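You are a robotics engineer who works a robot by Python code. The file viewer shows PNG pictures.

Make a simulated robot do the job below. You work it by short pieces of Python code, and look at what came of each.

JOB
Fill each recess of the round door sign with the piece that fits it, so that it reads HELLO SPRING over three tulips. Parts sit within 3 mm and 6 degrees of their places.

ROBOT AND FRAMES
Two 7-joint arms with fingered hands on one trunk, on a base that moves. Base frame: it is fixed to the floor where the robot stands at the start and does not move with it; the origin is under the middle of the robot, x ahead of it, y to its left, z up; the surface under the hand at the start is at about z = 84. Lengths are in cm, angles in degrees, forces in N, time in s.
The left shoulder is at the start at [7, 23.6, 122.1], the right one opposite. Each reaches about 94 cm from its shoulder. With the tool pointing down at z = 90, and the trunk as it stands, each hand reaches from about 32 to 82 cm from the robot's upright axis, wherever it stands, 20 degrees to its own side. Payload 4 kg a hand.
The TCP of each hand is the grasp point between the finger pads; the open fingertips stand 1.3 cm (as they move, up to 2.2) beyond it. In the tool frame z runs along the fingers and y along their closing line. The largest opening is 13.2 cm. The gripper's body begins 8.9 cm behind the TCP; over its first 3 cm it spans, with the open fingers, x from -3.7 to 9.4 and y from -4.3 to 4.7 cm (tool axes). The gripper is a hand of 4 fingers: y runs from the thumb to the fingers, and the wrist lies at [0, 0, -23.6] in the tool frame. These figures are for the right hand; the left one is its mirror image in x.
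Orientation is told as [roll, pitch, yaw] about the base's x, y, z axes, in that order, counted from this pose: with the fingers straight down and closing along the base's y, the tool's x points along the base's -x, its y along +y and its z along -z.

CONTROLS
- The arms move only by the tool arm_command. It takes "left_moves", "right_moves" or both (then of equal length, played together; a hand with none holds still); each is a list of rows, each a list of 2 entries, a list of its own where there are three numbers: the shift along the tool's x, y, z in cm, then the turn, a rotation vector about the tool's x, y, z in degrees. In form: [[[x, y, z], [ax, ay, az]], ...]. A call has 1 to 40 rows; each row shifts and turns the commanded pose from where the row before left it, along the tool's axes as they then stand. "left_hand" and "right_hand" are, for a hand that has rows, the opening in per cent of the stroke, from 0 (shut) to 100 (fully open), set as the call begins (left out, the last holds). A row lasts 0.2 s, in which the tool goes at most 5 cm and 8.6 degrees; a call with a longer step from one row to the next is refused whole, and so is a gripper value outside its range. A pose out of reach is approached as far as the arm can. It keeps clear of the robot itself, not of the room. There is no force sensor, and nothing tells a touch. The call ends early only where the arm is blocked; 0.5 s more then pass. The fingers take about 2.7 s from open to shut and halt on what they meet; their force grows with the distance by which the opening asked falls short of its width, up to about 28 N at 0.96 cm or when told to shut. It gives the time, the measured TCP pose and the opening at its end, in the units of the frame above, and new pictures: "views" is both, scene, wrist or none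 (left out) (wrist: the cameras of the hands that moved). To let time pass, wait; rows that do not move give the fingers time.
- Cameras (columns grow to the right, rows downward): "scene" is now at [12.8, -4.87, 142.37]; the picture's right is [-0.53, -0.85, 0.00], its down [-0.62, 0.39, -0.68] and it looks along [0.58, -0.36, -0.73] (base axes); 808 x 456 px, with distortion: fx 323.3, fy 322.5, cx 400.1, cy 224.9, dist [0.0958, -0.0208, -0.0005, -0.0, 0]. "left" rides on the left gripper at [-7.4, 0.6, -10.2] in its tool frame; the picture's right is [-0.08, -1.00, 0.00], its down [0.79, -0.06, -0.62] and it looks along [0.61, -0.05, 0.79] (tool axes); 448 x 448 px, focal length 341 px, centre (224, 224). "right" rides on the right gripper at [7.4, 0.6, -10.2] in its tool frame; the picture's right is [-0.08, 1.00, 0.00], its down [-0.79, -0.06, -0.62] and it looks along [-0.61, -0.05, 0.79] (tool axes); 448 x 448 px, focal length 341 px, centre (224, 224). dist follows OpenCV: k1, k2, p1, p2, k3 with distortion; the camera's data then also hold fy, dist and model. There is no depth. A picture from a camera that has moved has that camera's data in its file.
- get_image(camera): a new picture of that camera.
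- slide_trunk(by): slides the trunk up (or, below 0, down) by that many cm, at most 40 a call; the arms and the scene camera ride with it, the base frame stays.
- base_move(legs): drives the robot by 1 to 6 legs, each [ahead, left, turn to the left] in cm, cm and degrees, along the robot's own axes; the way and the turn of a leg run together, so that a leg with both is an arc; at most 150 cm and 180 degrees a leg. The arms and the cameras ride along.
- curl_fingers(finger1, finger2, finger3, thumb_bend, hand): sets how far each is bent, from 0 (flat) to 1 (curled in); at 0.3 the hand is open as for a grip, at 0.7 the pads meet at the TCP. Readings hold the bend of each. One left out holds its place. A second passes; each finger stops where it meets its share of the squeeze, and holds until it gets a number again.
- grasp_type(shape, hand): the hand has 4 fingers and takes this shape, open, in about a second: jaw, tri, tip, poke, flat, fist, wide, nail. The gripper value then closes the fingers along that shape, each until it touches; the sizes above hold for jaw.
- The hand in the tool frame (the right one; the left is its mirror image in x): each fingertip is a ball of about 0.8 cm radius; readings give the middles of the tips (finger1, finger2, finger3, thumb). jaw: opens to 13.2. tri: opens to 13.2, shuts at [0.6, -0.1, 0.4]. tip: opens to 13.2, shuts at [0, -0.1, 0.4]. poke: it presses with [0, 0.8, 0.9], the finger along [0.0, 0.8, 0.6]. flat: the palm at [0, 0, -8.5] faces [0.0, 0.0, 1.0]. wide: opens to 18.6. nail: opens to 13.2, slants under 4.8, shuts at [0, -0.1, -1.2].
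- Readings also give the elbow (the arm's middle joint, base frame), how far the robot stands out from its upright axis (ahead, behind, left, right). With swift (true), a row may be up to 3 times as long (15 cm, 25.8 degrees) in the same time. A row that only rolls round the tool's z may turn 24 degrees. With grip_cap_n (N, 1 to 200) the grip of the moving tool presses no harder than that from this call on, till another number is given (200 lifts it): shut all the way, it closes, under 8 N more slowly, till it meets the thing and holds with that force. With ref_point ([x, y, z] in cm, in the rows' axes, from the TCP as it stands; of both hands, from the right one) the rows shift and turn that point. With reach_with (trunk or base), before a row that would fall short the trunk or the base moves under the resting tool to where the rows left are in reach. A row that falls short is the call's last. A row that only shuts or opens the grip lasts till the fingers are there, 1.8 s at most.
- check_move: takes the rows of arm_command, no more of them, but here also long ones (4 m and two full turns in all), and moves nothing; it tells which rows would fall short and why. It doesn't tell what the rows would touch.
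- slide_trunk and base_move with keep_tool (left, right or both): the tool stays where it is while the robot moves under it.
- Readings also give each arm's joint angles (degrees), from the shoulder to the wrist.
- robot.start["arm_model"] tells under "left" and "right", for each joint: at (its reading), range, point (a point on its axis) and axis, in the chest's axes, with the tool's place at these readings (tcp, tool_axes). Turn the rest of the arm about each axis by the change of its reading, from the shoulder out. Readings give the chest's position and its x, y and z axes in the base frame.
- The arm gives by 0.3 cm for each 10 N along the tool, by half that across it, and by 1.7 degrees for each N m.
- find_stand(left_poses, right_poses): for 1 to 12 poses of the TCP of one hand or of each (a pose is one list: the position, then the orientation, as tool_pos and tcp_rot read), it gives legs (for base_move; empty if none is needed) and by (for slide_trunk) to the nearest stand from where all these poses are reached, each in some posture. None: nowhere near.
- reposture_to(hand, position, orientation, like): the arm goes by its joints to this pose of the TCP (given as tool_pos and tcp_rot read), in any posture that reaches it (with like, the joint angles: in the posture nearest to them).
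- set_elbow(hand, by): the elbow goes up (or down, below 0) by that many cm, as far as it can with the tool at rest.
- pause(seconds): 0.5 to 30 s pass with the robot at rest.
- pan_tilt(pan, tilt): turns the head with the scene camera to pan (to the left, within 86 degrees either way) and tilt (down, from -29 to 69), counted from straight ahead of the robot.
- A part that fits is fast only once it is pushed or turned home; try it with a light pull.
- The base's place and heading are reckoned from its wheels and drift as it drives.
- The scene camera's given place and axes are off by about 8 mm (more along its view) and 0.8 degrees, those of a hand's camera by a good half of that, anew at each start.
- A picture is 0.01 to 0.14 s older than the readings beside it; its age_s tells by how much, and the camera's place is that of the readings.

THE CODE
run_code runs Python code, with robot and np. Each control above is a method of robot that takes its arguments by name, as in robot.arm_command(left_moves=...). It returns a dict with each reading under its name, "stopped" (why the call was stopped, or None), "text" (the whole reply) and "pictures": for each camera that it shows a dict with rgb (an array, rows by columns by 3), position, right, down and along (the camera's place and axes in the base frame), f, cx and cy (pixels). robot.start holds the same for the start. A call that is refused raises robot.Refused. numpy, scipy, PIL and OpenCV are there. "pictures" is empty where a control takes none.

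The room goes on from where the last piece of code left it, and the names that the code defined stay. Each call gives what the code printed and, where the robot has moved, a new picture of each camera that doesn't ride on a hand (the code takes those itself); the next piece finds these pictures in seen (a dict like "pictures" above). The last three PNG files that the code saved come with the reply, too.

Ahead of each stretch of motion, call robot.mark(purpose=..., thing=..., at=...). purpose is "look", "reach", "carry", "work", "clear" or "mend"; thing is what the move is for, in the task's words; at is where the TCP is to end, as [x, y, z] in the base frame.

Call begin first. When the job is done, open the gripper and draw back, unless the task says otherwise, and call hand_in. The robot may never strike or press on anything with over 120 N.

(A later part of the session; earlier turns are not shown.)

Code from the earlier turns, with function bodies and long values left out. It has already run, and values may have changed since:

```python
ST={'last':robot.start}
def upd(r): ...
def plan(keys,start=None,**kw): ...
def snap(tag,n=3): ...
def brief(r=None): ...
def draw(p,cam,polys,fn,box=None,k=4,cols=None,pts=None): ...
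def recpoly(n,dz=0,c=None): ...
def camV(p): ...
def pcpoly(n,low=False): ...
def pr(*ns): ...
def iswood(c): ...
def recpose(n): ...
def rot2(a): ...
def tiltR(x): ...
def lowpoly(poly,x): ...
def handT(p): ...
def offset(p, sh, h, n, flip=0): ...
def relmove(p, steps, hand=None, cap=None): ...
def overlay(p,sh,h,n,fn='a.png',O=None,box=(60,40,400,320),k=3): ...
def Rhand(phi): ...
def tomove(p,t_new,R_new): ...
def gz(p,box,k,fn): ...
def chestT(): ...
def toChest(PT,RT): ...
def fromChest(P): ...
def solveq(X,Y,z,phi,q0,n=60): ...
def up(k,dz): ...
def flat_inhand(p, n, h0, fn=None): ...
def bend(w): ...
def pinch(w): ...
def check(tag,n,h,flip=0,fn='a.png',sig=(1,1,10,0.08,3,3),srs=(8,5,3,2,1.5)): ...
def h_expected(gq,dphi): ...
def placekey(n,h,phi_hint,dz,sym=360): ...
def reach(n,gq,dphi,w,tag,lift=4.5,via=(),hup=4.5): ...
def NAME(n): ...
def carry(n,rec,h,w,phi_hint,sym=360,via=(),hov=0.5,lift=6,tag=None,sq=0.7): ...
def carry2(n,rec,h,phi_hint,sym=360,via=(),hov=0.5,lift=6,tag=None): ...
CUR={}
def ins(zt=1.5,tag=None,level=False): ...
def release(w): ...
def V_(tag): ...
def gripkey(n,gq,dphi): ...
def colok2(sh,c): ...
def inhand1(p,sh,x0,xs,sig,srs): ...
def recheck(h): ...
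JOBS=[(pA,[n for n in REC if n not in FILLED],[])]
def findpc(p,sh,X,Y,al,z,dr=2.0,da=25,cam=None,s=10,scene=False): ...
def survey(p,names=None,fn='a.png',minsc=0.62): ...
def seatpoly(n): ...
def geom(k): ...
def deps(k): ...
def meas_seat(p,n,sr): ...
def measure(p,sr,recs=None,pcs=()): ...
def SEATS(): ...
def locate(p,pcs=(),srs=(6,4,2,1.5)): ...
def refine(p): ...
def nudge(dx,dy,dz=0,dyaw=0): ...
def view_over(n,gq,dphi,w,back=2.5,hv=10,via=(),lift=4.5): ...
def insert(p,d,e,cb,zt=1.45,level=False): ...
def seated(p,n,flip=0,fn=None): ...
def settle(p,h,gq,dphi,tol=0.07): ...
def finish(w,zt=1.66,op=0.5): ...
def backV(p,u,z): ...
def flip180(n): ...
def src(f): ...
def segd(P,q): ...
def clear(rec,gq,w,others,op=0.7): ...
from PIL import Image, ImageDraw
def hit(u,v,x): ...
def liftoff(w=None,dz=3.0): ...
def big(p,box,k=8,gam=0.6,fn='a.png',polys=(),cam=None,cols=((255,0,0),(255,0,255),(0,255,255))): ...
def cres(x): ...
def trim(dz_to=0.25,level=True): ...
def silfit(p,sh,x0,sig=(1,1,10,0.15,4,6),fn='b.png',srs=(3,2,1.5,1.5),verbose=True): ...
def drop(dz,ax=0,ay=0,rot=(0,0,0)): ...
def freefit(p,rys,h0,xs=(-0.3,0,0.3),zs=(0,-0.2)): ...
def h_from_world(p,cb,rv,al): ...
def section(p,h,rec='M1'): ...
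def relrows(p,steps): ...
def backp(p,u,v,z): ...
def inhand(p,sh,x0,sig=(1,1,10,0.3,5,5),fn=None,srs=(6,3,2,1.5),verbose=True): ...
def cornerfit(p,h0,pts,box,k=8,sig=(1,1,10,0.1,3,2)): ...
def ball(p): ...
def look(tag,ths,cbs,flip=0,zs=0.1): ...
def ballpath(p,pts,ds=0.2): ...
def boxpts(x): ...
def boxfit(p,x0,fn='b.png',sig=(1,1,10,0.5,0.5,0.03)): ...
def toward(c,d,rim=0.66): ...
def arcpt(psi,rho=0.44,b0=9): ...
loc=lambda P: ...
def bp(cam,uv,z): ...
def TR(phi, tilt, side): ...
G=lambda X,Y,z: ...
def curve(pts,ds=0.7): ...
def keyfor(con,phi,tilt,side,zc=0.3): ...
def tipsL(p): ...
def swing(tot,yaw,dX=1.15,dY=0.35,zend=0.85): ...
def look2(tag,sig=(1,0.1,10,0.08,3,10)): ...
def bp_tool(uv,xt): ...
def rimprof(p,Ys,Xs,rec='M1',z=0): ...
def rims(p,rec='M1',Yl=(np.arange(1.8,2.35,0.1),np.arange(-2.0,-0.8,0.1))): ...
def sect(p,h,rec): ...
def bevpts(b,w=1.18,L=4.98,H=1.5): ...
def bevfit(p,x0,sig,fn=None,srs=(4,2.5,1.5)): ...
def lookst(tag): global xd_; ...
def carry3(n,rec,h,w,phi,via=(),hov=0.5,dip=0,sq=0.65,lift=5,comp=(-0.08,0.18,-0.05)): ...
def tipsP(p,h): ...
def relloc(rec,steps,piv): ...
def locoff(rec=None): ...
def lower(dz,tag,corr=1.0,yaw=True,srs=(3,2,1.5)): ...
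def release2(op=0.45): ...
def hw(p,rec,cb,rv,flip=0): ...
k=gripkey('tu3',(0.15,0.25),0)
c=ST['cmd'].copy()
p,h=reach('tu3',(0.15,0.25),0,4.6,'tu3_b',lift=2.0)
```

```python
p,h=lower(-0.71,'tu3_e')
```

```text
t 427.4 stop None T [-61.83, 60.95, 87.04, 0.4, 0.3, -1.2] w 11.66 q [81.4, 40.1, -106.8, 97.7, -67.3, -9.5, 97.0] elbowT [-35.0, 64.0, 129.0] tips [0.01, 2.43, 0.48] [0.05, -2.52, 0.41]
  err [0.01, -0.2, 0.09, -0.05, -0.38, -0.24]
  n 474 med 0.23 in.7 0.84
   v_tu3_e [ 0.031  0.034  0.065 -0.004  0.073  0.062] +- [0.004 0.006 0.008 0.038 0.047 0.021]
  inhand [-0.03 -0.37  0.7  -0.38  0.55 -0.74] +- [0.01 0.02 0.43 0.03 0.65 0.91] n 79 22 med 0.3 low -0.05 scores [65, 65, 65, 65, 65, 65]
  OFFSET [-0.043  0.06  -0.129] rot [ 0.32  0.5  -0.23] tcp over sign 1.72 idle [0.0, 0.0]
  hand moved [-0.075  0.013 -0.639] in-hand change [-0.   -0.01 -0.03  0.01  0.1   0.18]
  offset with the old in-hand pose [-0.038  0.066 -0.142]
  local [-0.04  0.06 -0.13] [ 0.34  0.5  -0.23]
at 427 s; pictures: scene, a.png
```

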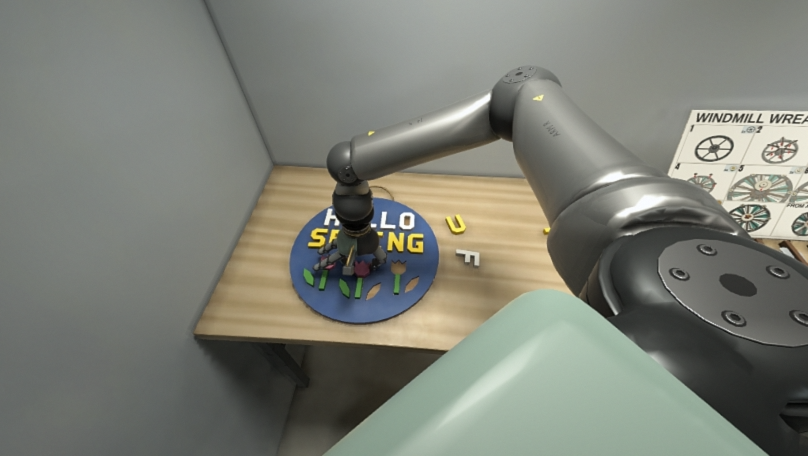

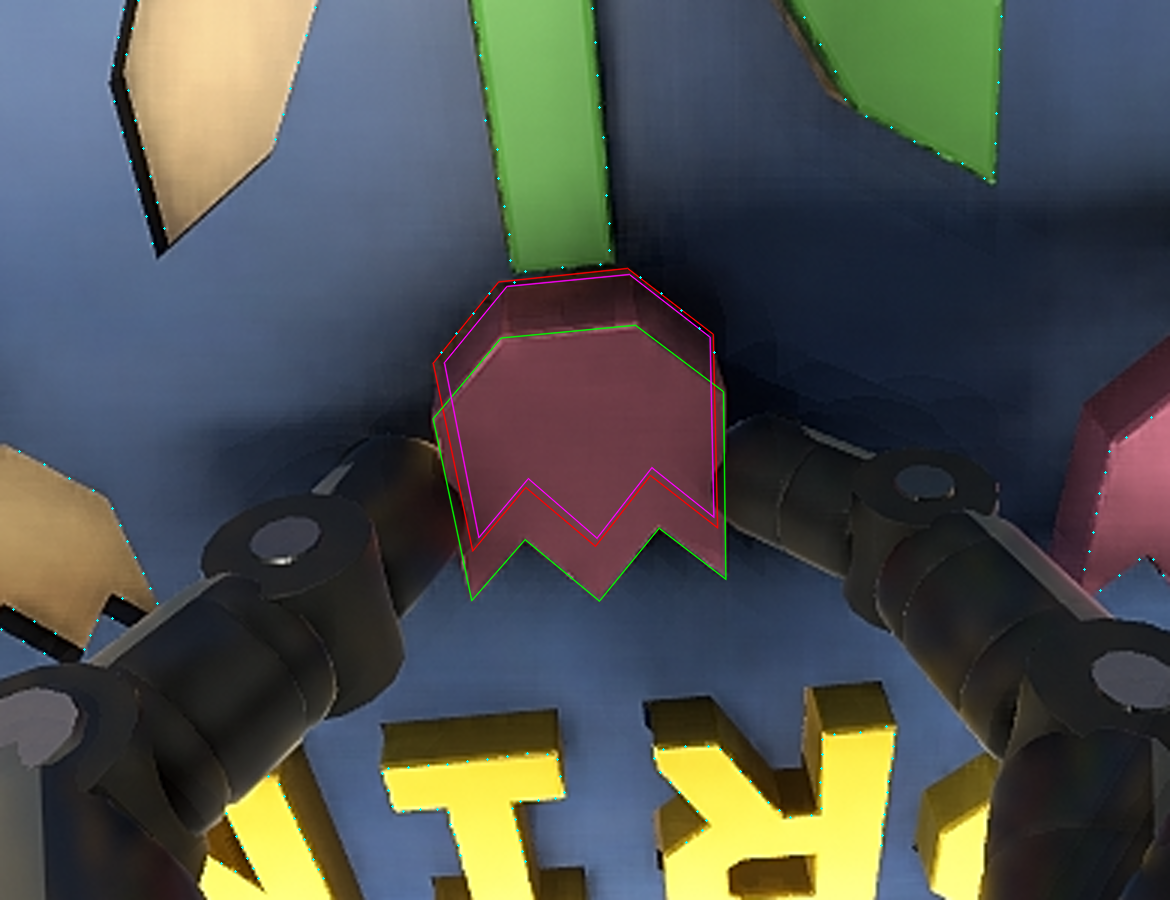

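```python
ok=release(4.15)
if ok: refine(CUR['pf'])
for n in ('I','M2','F2'): seated(CUR['pf'],n)
```

```text
pinch t 428.4 [0.0, 0.57, 0.0, 0.56] gap 4.35 [0.   2.94 0.52] [ 0.01 -3.17  0.32]
  n 502 med 0.22 in.7 0.88
   v_tu3_f200 [0.018 0.059 0.038 0.078 0.04  0.072] +- [0.004 0.006 0.008 0.038 0.046 0.02 ]
  hand moved [ 0.042 -0.031  0.   ]
  seated T2 dX,dY,dal,dz,rx,ry [ 0.03 -0.02 -0.39 -0.    0.42  0.68] +- [0.01 0.02 0.31 0.04 0.65 0.88] n 91 of 91 med 0.17
  SEATED
  n 10437 med 0.12 in.7 0.94
  seated I dX,dY,dal,dz,rx,ry [-0.03  0.01 -0.23 -0.05 -0.55 -0.19] +- [0.02 0.05 0.58 0.06 1.23 0.89] n 70 of 120 med 0.13
  seated M2 dX,dY,dal,dz,rx,ry [-0.04 -0.03  0.5   0.22 -4.54 -0.1 ] +- [0.01 0.05 0.28 0.08 2.26 3.06] n 55 of 76 med 0.25
  seated F2 dX,dY,dal,dz,rx,ry [-0.02 -0.03  0.74 -0.06  0.2  -0.7 ] +- [0.03 0.03 0.43 0.1  2.1  3.03] n 43 of 70 med 0.17
at 428 s; pictures: scene, b.png, a.png
```

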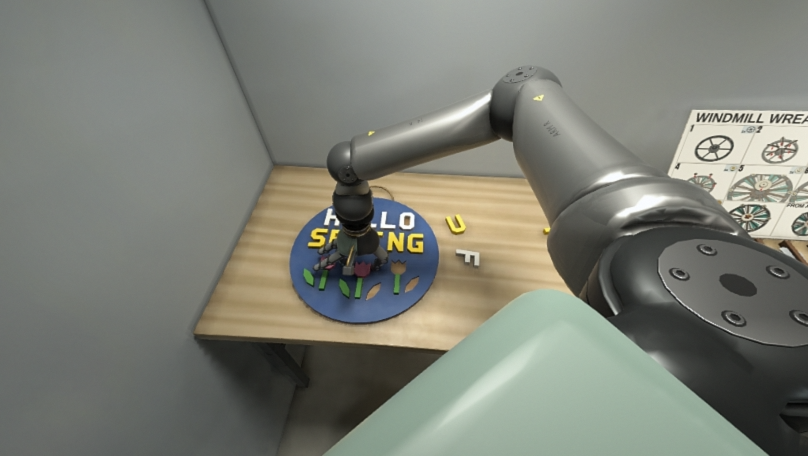

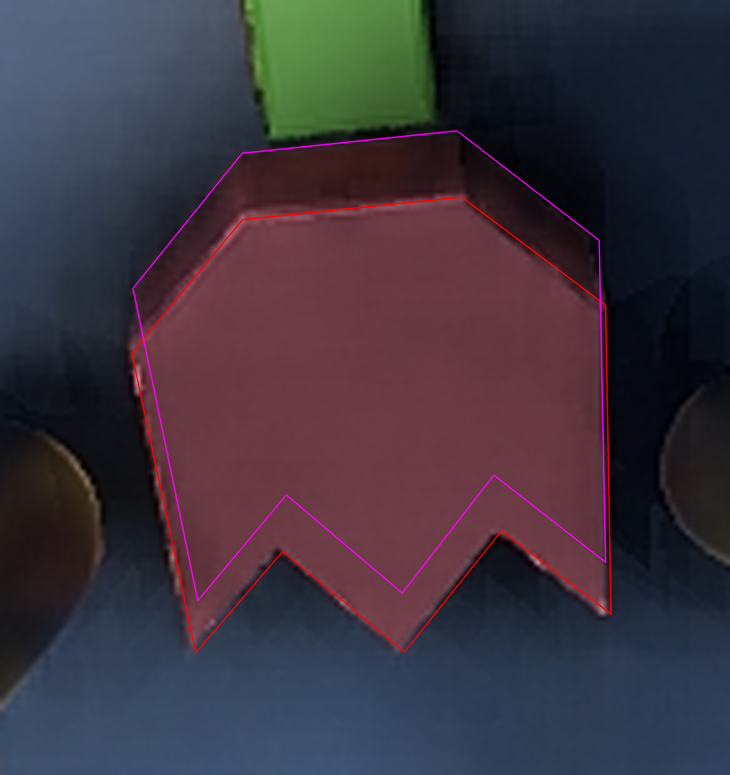

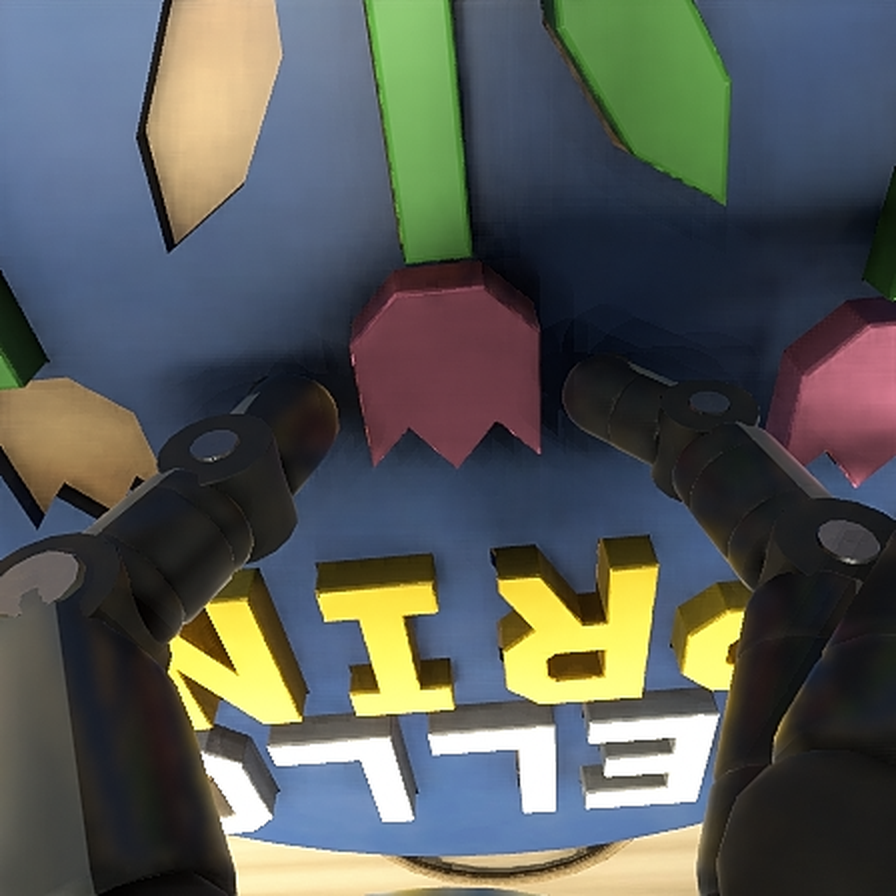

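```python
c=[(j[0]['tag'],[n for n in j[2] if n in('lf2','lf1','tu2')]) for j in JOBS if any(n in j[2] for n in('lf2','lf1','tu2'))]; print(c); pr('p_lf2','p_lf1','p_tu2')
ims=[]
for tag,_ in c[:3]:
    q=V_(tag); draw(q,camV(q),[pcpoly(n) for n in ('lf2','lf1','tu2') if ((pcpoly(n)-camV(q)[1])@camV(q)[0][2]).min()>2],'a.png',box=[0,0,448,448],k=2); ims.append(np.array(Image.open('a.png'))); print(tag,q['T'][1].round(1))
Image.fromarray(np.hstack(ims)).save('a.png')
```

```text
[('P_0', ['tu2', 'lf2']), ('st2_0', ['lf1'])]
   p_lf2 [ 8.638 67.617 26.018] +- [0.046 0.055 0.318]
   p_lf1 [ -1.648  82.653 -10.287] +- [0.083 0.087 0.378]
   p_tu2 [  2.409  67.395 191.771] +- [0.044 0.047 0.527]
P_0 [ 5.6 58.4 95.8]
st2_0 [-1.9 84.7 94.8]
at 428 s; pictures: a.png
```

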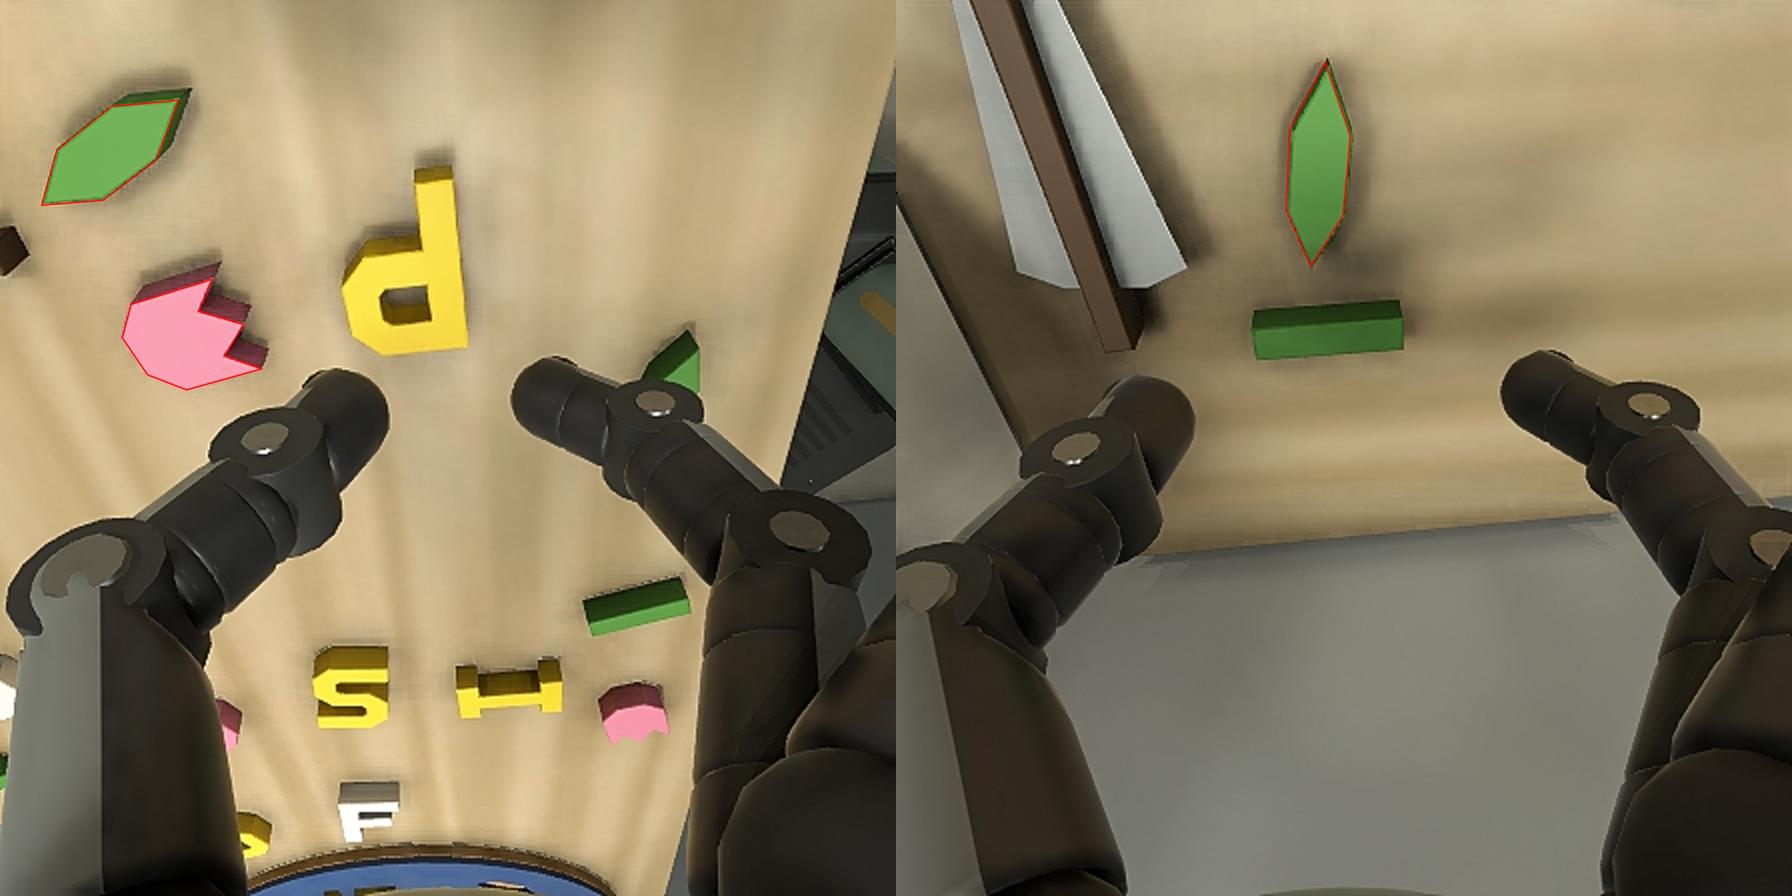

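```python
GZ=0.34; SIDE=-2.5; PX=-0.03
liftoff(dz=2.5)
p=view_over('lf2',(0,0.7),0,2.6,back=1.5,hv=7,lift=2.5)
```

```text
t 429.3 stop None T [-61.67, 60.81, 89.61, 0.4, 0.3, -1.2] w 12.27 q [83.5, 41.4, -105.4, 100.4, -70.2, -8.4, 98.6] elbowT [-35.0, 64.0, 130.0] tips [0.0, 2.94, 0.52] [0.01, -3.17, 0.32]
  err [0.17, -0.34, 0.16, -0.05, -0.38, -0.24] 3 rows
t 434.7 stop None T [9.15, 66.75, 92.77, 25.8, -0.3, -2.4] w 2.54 q [79.1, 114.9, -110.3, 68.9, -63.8, 17.0, -28.3] elbowT [1.0, 42.0, 136.0] tips [-0.06, 2.11, 0.45] [-0.03, -2.2, 0.25]
  err [0.14, -0.16, 0.09, -0.22, -0.3, 0.1] 21 rows
  n 10547 med 0.12 in.7 0.94
   zA [85.336] +- [0.026]
   p_lf1 [ -1.749  82.732 -11.055] +- [0.05  0.063 0.318]
   p_tu2 [  2.403  67.397 191.42 ] +- [0.036 0.037 0.413]
   p_lf2 [ 8.642 67.606 26.277] +- [0.037 0.041 0.231]
at 435 s; pictures: scene, a.png
```

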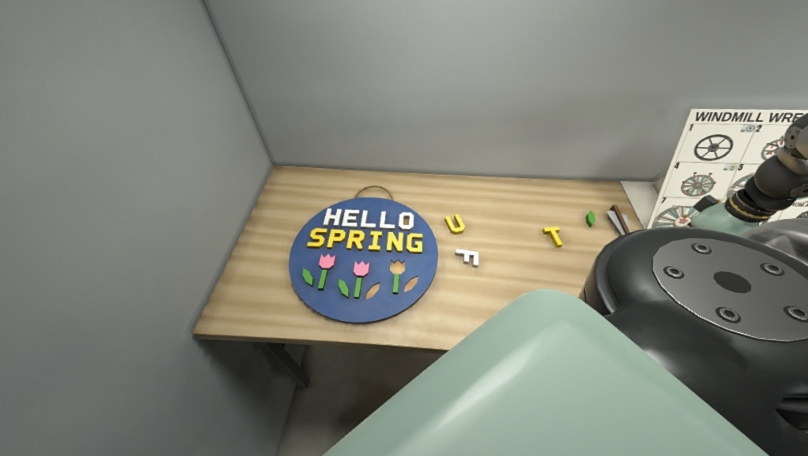

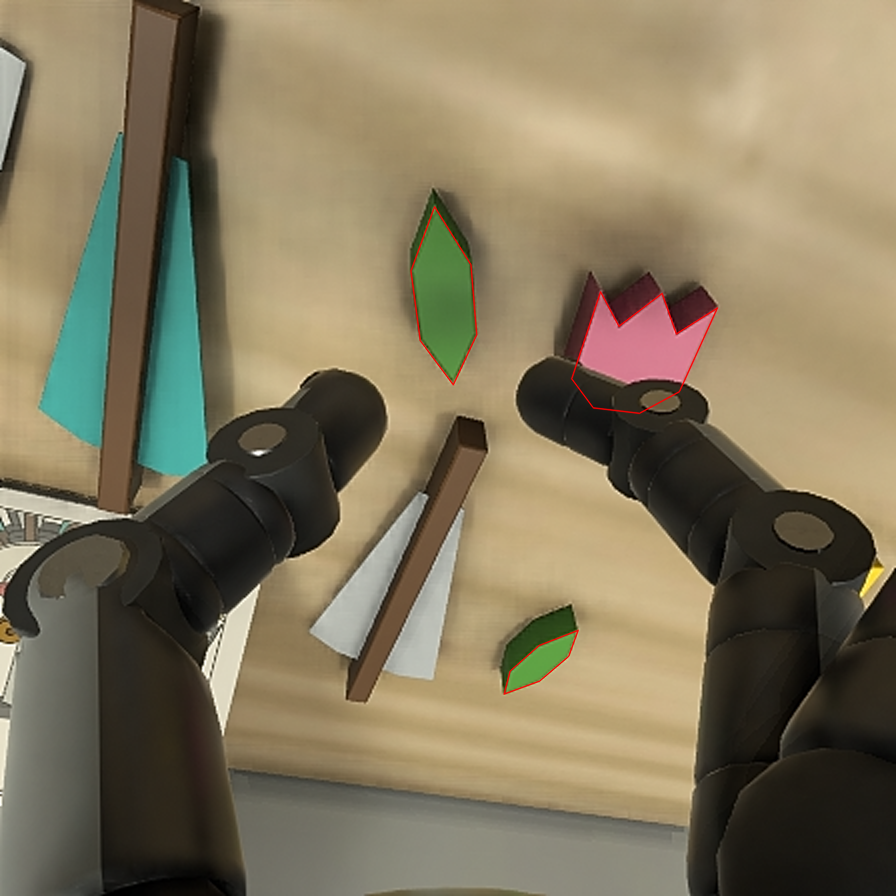

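```python
p,h=reach('lf2',(0.05,0.85),0,2.6,'lf2_b',lift=0,hup=3.5)
print(h.round(2),p['tips'],tipsP(p,h).round(2).tolist())
```

```text
t 436.2 stop None T [8.36, 68.27, 85.83, 26.3, -0.3, -2.5] w 2.54 q [85.3, 106.2, -130.3, 62.2, -49.9, 22.8, -22.5] elbowT [-1.0, 47.0, 133.0] tips [-0.06, 2.11, 0.45] [-0.03, -2.2, 0.25]
  err [0.03, -0.14, 0.15, 0.02, -0.3, -0.0] 5 rows
  inhand [-0.13 -0.71  0.02 -0.38 -0.21 -2.21] +- [0.01 0.03 0.21 0.04 0.45 0.38] n 70 22 med 0.25 low 0.04 scores [74, 74, 74, 74, 74, 74]
  vs expected [-0.05  0.14  0.02 -0.03 -0.21  0.29]
[-0.13 -0.71  0.02 -0.38 -0.21 -2.21] [[ 2.31 10.28 -1.18]
 [-0.06  2.11  0.45]
 [-2.32 10.18 -1.25]
 [-0.03 -2.2   0.25]] [[-1.98, 0.77, 0.01], [2.34, 0.74, 0.04]]
at 436 s; pictures: scene, b.png, a.png
```

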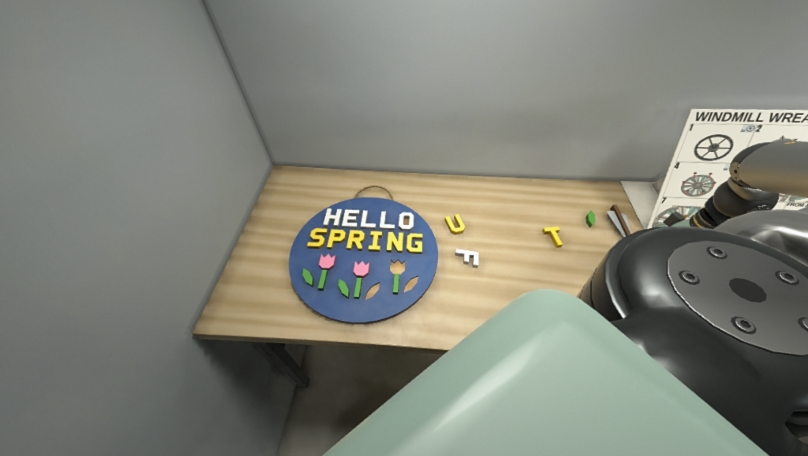

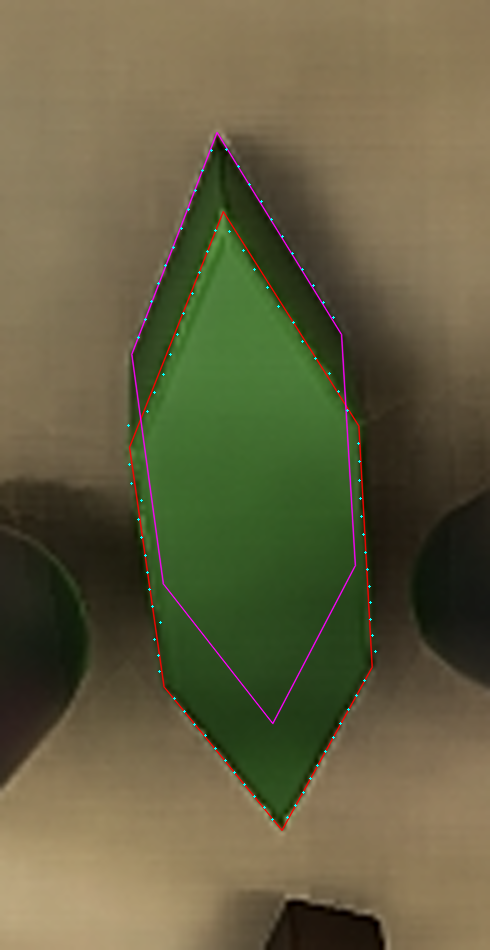

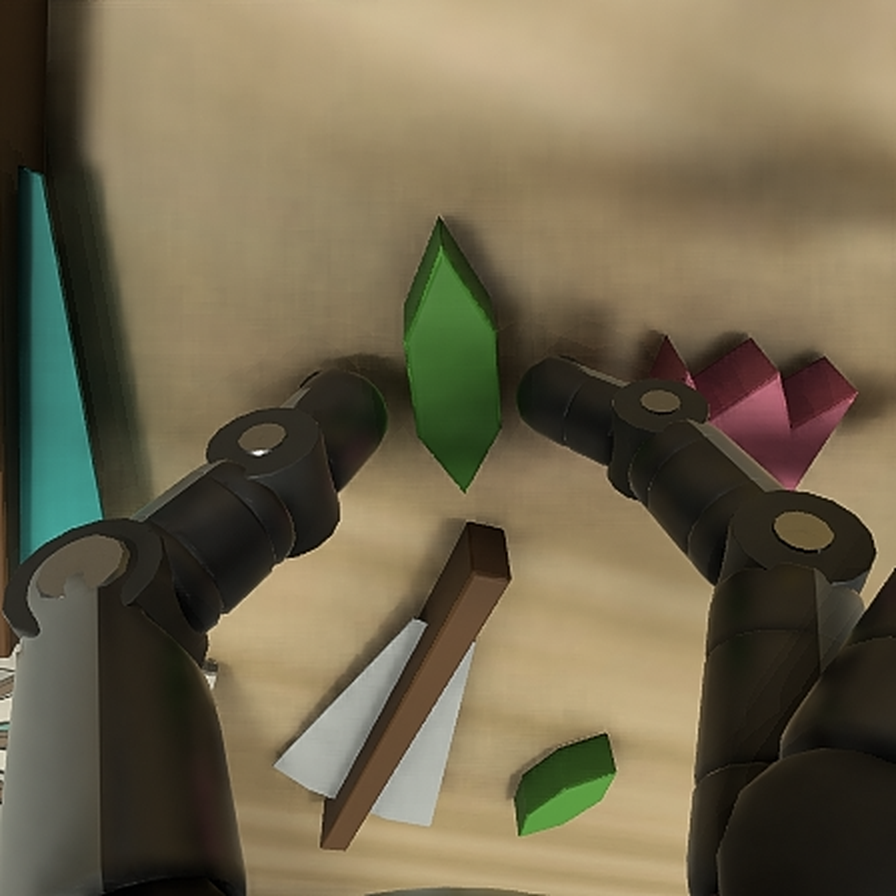

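```python
rows=[[[0,0,0.11],[0,0,0]]]; r=upd(robot.arm_command(right_moves=rows)); ST['cmd'][2]-=0.11; brief(r)
p=snap('lf2_b2'); h=flat_inhand(p,'lf2',h+[0,0,0,0.1,0,0]); print(tipsP(p,h).round(2).tolist())
if -0.42<h[3]<-0.22:
    carry3('lf2','F3',h,1.67,-31,hov=0.5,dip=3,lift=6); print(*[v.round(2) for v in locoff()],tipsP(CUR['p'],CUR['h']).round(2).tolist())
```

```text
t 436.7 stop None T [8.28, 68.14, 85.5, 26.3, -0.3, -2.5] w 2.54 q [85.4, 106.3, -130.4, 62.5, -49.7, 22.6, -22.3] elbowT [-1.0, 46.0, 133.0] tips [-0.06, 2.11, 0.45] [-0.03, -2.2, 0.25]
  inhand [-0.03 -0.63  0.02 -0.26 -0.35 -2.17] +- [0.01 0.03 0.2  0.04 0.45 0.38] n 70 22 med 0.2 low 0.04 scores [75, 75, 75, 31, 75, 75]
[[-2.08, 0.7, -0.1], [2.23, 0.66, -0.07]]
pinch t 438.1 [0.0, 0.66, 0.0, 0.67] gap 1.26 [0.03 1.41 0.55] [ 0.   -1.61  0.38]
  inhand [-0.02 -0.66 -0.8  -0.28 -0.89 -1.75] +- [0.01 0.03 0.22 0.05 0.83 0.56] n 70 22 med 0.22 low 0.08 scores [74, 74, 74, 74, 74, 74]
place [-58.11  55.88  87.58 -29.85  -3.89  -1.75] 0.0
t 443.4 stop None T [-57.94, 55.57, 87.84, -29.7, -4.0, -1.9] w 10.81 q [84.3, 40.7, -112.6, 113.4, -69.2, -18.2, 141.9] elbowT [-35.0, 65.0, 130.0] tips [0.03, 1.41, 0.55] [0.0, -1.61, 0.38]
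  err [0.17, -0.31, 0.26, 0.15, -0.11, -0.15] 22 rows
  n 317 med 0.17 in.7 0.9
   v_lf2_d [-0.02   0.054 -0.106 -0.043  0.011 -0.007] +- [0.006 0.012 0.015 0.054 0.073 0.039]
  inhand [-0.01 -0.64 -0.53 -0.3  -0.85 -0.65] +- [0.01 0.03 0.28 0.05 1.2  0.77] n 50 22 med 0.23 low -0.04 scores [56, 56, 57, 57, 56, 57]
  OFFSET [ 0.033 -0.075  0.544] rot [ 3.27 -0.41  0.39] tcp over sign 2.35 idle [0.0, 0.0]
[[ 0.11 -2.78  1.87  0.08 -2.7   0.4 ]
 [ 0.93 -1.09  1.94  0.9  -1.01  0.47]
 [ 0.92  1.11  2.06  0.89  1.18  0.59]
 [ 0.08  2.77  2.16  0.04  2.84  0.7 ]
 [-0.76  1.09  2.1  -0.79  1.17  0.63]
 [-0.73 -1.1   1.98 -0.76 -1.02  0.51]]
tips [[-1.31, 0.48, 1.85], [1.71, 0.55, 1.92]]
[ 0.07 -0.05  0.54] [3.03 1.31 0.39] [[-1.4, 0.6, -0.23], [1.62, 0.66, -0.09]]
at 443 s; pictures: scene, b.png, a.png
```

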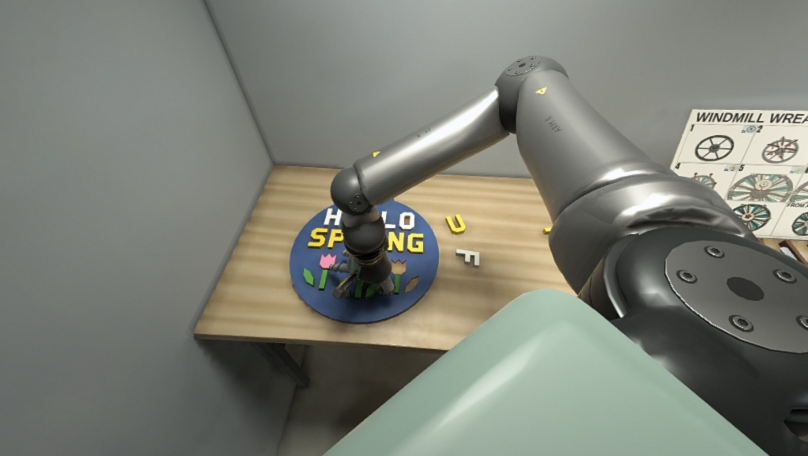

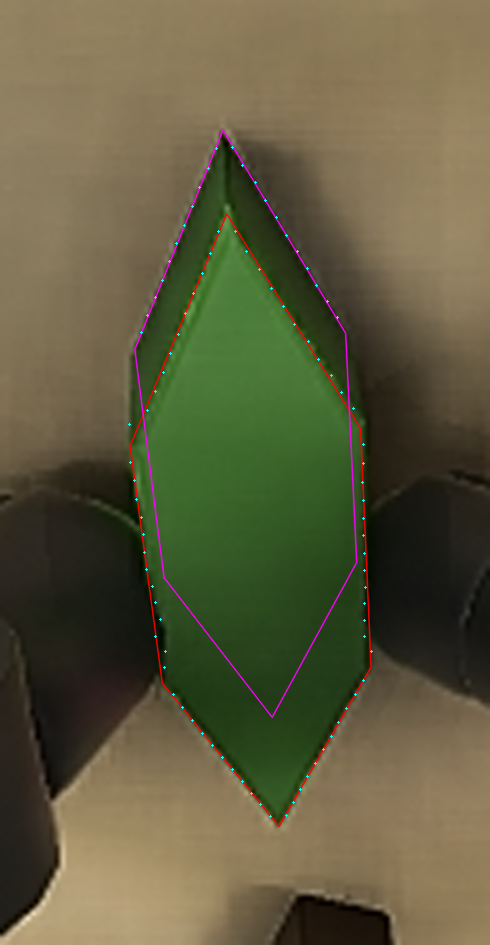

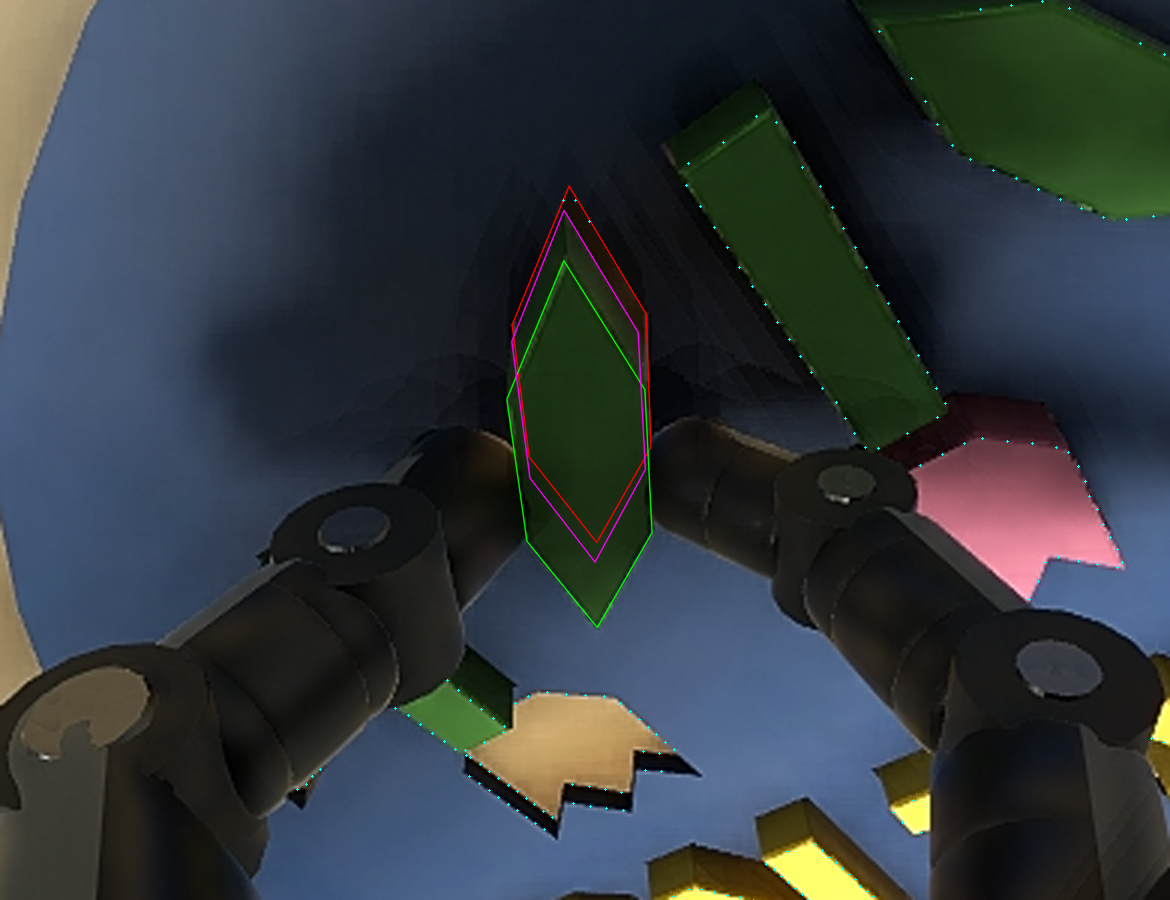

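```python
p=CUR['p']; R,t=handT(p); big(p,(180,90,260,200),k=8,gam=0.4,fn='c.png',polys=[recpoly('F3')],cam=camV(p))
p,h=lower(-0.68,'lf2_e'); sect(p,h,'F3'); big(p,(180,90,260,270),k=6,gam=0.45,fn='b.png',polys=[recpoly('F3')],cam=camV(p))
```

```text
t 444.3 stop None T [-57.93, 55.75, 87.14, -29.6, -4.0, -1.8] w 10.82 q [83.6, 40.5, -112.8, 112.4, -68.5, -18.5, 141.1] elbowT [-35.0, 65.0, 130.0] tips [0.07, 1.53, 0.62] [0.0, -1.61, 0.38]
  err [0.21, -0.21, 0.24, 0.25, -0.11, -0.05]
  n 208 med 0.27 in.7 0.83
   v_lf2_e [-0.011 -0.095 -0.026  0.03   0.038  0.069] +- [0.006 0.013 0.017 0.062 0.087 0.047]
  inhand [-0.02 -0.64 -0.24 -0.3  -1.27 -1.93] +- [0.01 0.03 0.26 0.04 0.94 0.7 ] n 58 20 med 0.26 low 0.03 scores [53, 53, 42, 42, 35, 53]
  OFFSET [ 0.052  0.012 -0.109] rot [ 2.32 -1.41  0.8 ] tcp over sign 1.7 idle [0.0, 0.0]
  hand moved [-0.01   0.107 -0.645] in-hand change [-0.    0.01  0.28 -0.01 -0.42 -1.28]
  offset with the old in-hand pose [ 0.027  0.032 -0.101]
  local [ 0.04  0.04 -0.11] [ 2.71 -0.03  0.8 ]
[[ 0.07 -2.69  1.23  0.07 -2.62 -0.23]
 [ 0.88 -0.99  1.31  0.88 -0.92 -0.15]
 [ 0.85  1.21  1.42  0.85  1.27 -0.05]
 [-0.01  2.86  1.5  -0.01  2.93  0.03]
 [-0.83  1.18  1.42 -0.83  1.25 -0.05]
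 [-0.78 -1.01  1.31 -0.78 -0.94 -0.15]]
tips [[-1.5, 0.53, 1.13], [1.65, 0.64, 1.27]]
at 444 s; pictures: scene, c.png, a.png, b.png
```

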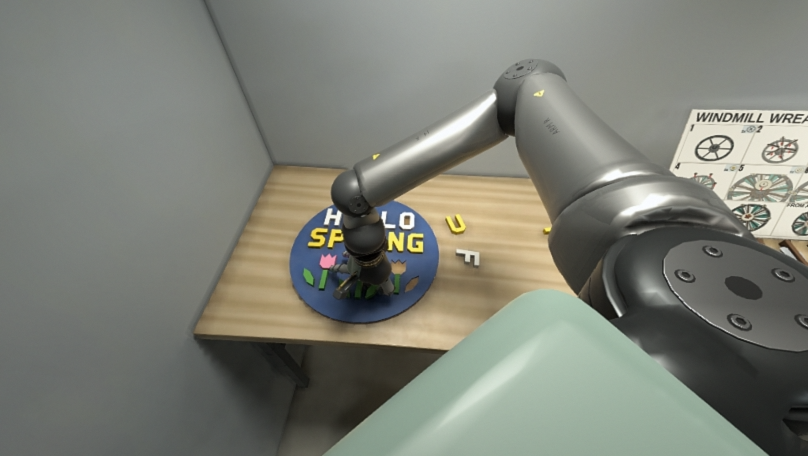

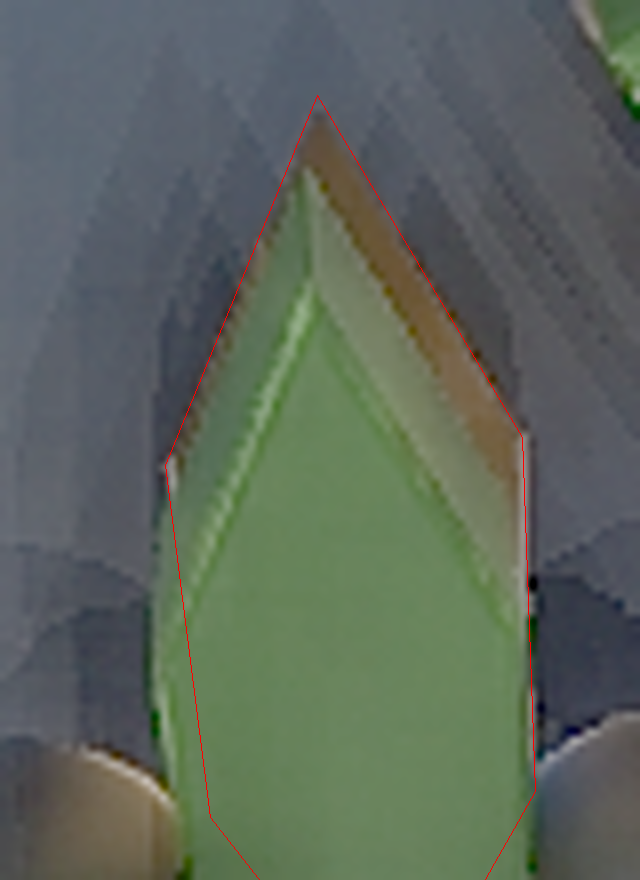

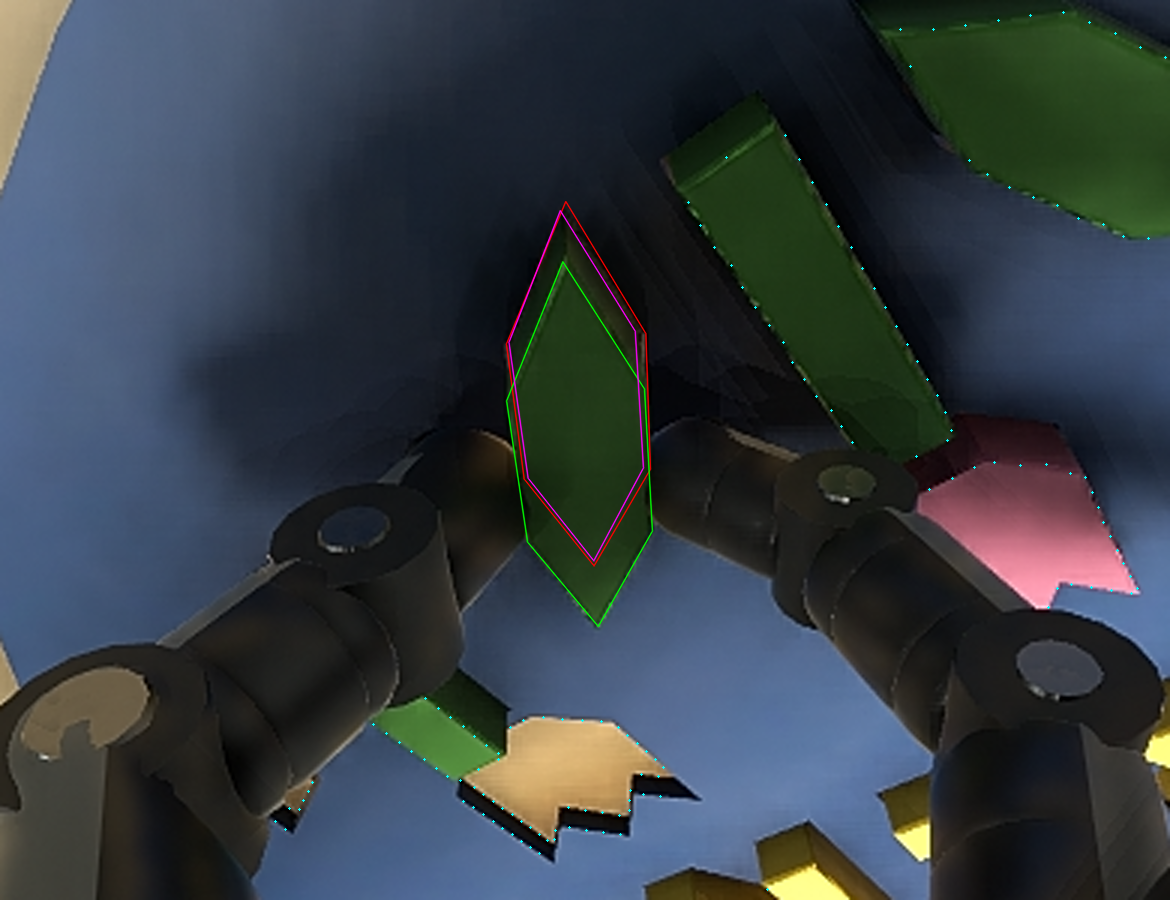

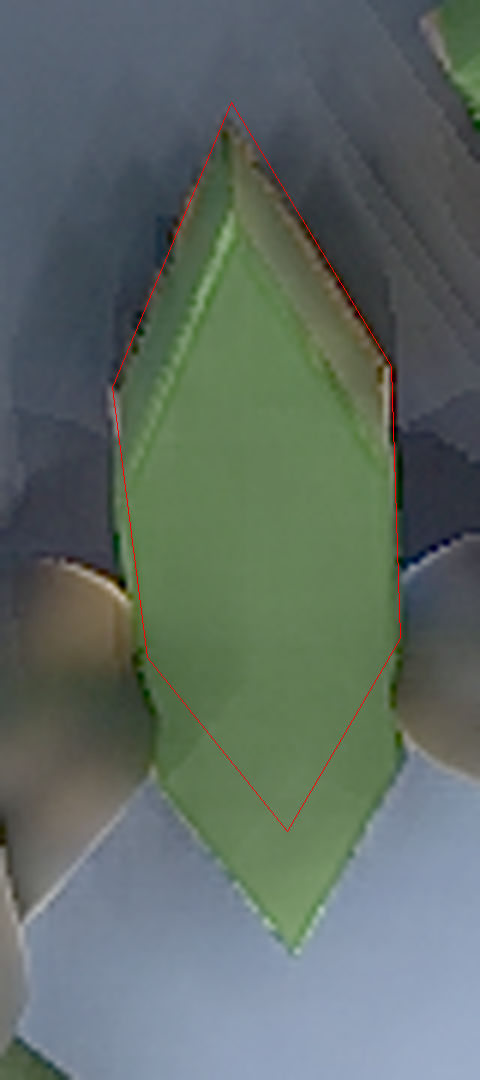

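```python
ok=release(2.05)
if ok: refine(CUR['pf'])
for n in ('M2','F2','T2'): seated(CUR['pf'],n)
```

```text
pinch t 445.3 [0.0, 0.63, 0.0, 0.62] gap 2.38 [-0.04  2.01  0.52] [ 0.02 -2.13  0.27]
  n 209 med 0.27 in.7 0.81
   v_lf2_f207 [-0.041 -0.103 -0.014 -0.041  0.006 -0.038] +- [0.007 0.012 0.017 0.061 0.085 0.05 ]
  hand moved [-0.036  0.007 -0.024]
  seated F3 dX,dY,dal,dz,rx,ry [ 0.05 -0.02  0.84  0.   -0.63  0.31] +- [0.03 0.04 0.32 0.07 1.51 2.33] n 67 of 70 med 0.31
  SEATED
  n 10809 med 0.12 in.7 0.94
  seated M2 dX,dY,dal,dz,rx,ry [-0.07 -0.09  0.6   0.11 -0.23 -2.58] +- [0.01 0.05 0.27 0.08 1.   3.57] n 68 of 76 med 0.45
  seated F2 dX,dY,dal,dz,rx,ry [ 0.02 -0.02  1.28 -0.09  2.4   0.18] +- [0.02 0.04 0.44 0.08 1.9  2.41] n 53 of 70 med 0.28
  seated T2 dX,dY,dal,dz,rx,ry [ 0.02  0.   -0.75  0.01 -0.55 -0.49] +- [0.01 0.06 0.55 0.08 0.9  2.61] n 36 of 91 med 0.24
at 445 s; pictures: scene, b.png, a.png
```

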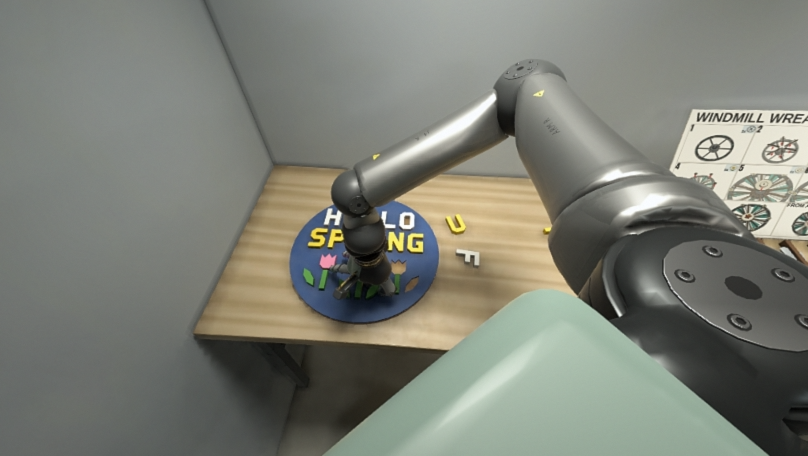

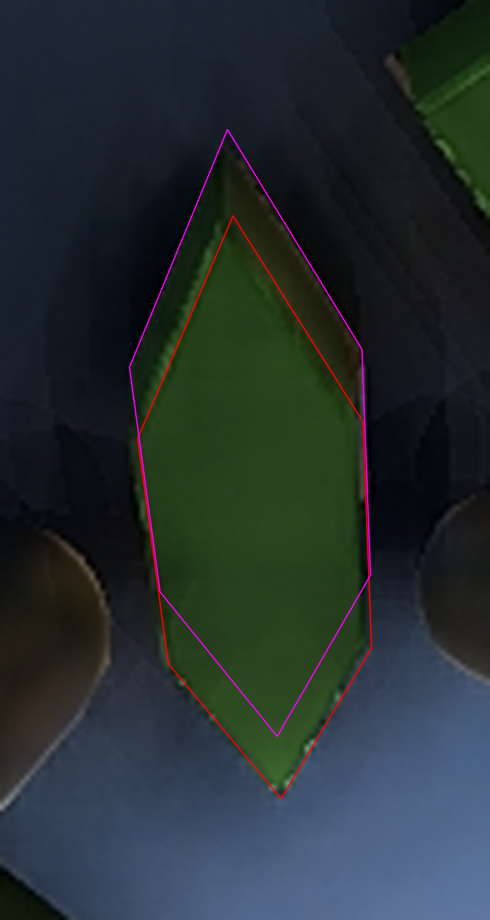

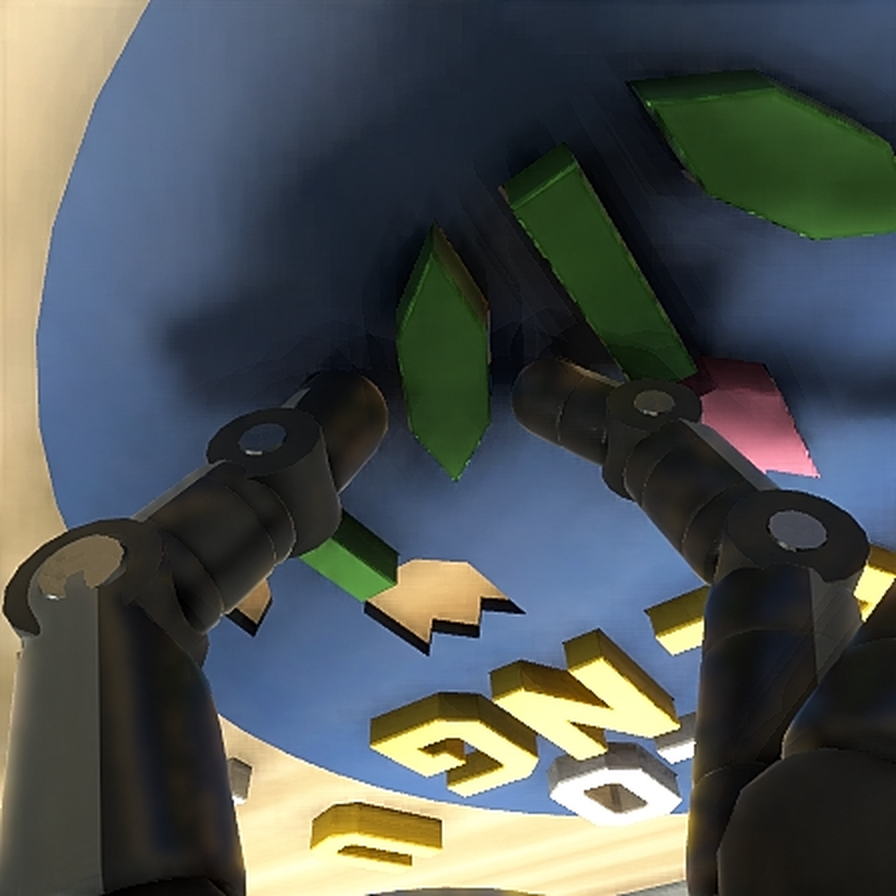

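```python
GZ=0.28; SIDE=-2.5; PX=-0.03
liftoff(dz=2.5)
p,h=reach('lf1',(-0.12,0.8),0,2.7,'lf1_b',lift=2.5)
print(h.round(2),p['tips'],tipsP(p,h).round(2).tolist())
```

```text
t 446.4 stop None T [-58.05, 55.62, 89.56, -29.8, -4.0, -1.9] w 11.28 q [87.7, 41.1, -113.0, 115.6, -70.4, -15.8, 143.7] elbowT [-35.0, 65.0, 132.0] tips [-0.04, 2.01, 0.52] [-0.06, -2.1, 0.23]
  err [0.09, -0.34, 0.16, 0.05, -0.11, -0.15] 3 rows
t 451.5 stop None T [-1.73, 83.29, 85.71, -11.3, -0.2, -2.8] w 2.71 q [69.7, 80.3, -120.0, 40.8, -47.8, 35.1, 27.1] elbowT [-11.0, 58.0, 130.0] tips [-0.08, 2.19, 0.48] [-0.03, -2.31, 0.42]
  err [-0.05, -0.25, 0.09, -0.2, -0.2, -0.3] 20 rows
  inhand [-0.   -0.53  0.4  -0.46 -0.06 -2.42] +- [0.01 0.03 0.21 0.05 0.45 0.39] n 70 22 med 0.23 low 0.16 scores [70, 70, 70, 70, 70, 70]
  vs expected [-0.09  0.27  0.4  -0.19 -0.06  0.08]
[-0.   -0.53  0.4  -0.46 -0.06 -2.42] [[ 2.34 10.32 -1.21]
 [-0.08  2.19  0.48]
 [-2.3  10.25 -1.18]
 [-0.03 -2.31  0.42]] [[-2.18, 0.63, 0.08], [2.31, 0.55, -0.05]]
at 452 s; pictures: scene, b.png, a.png
```

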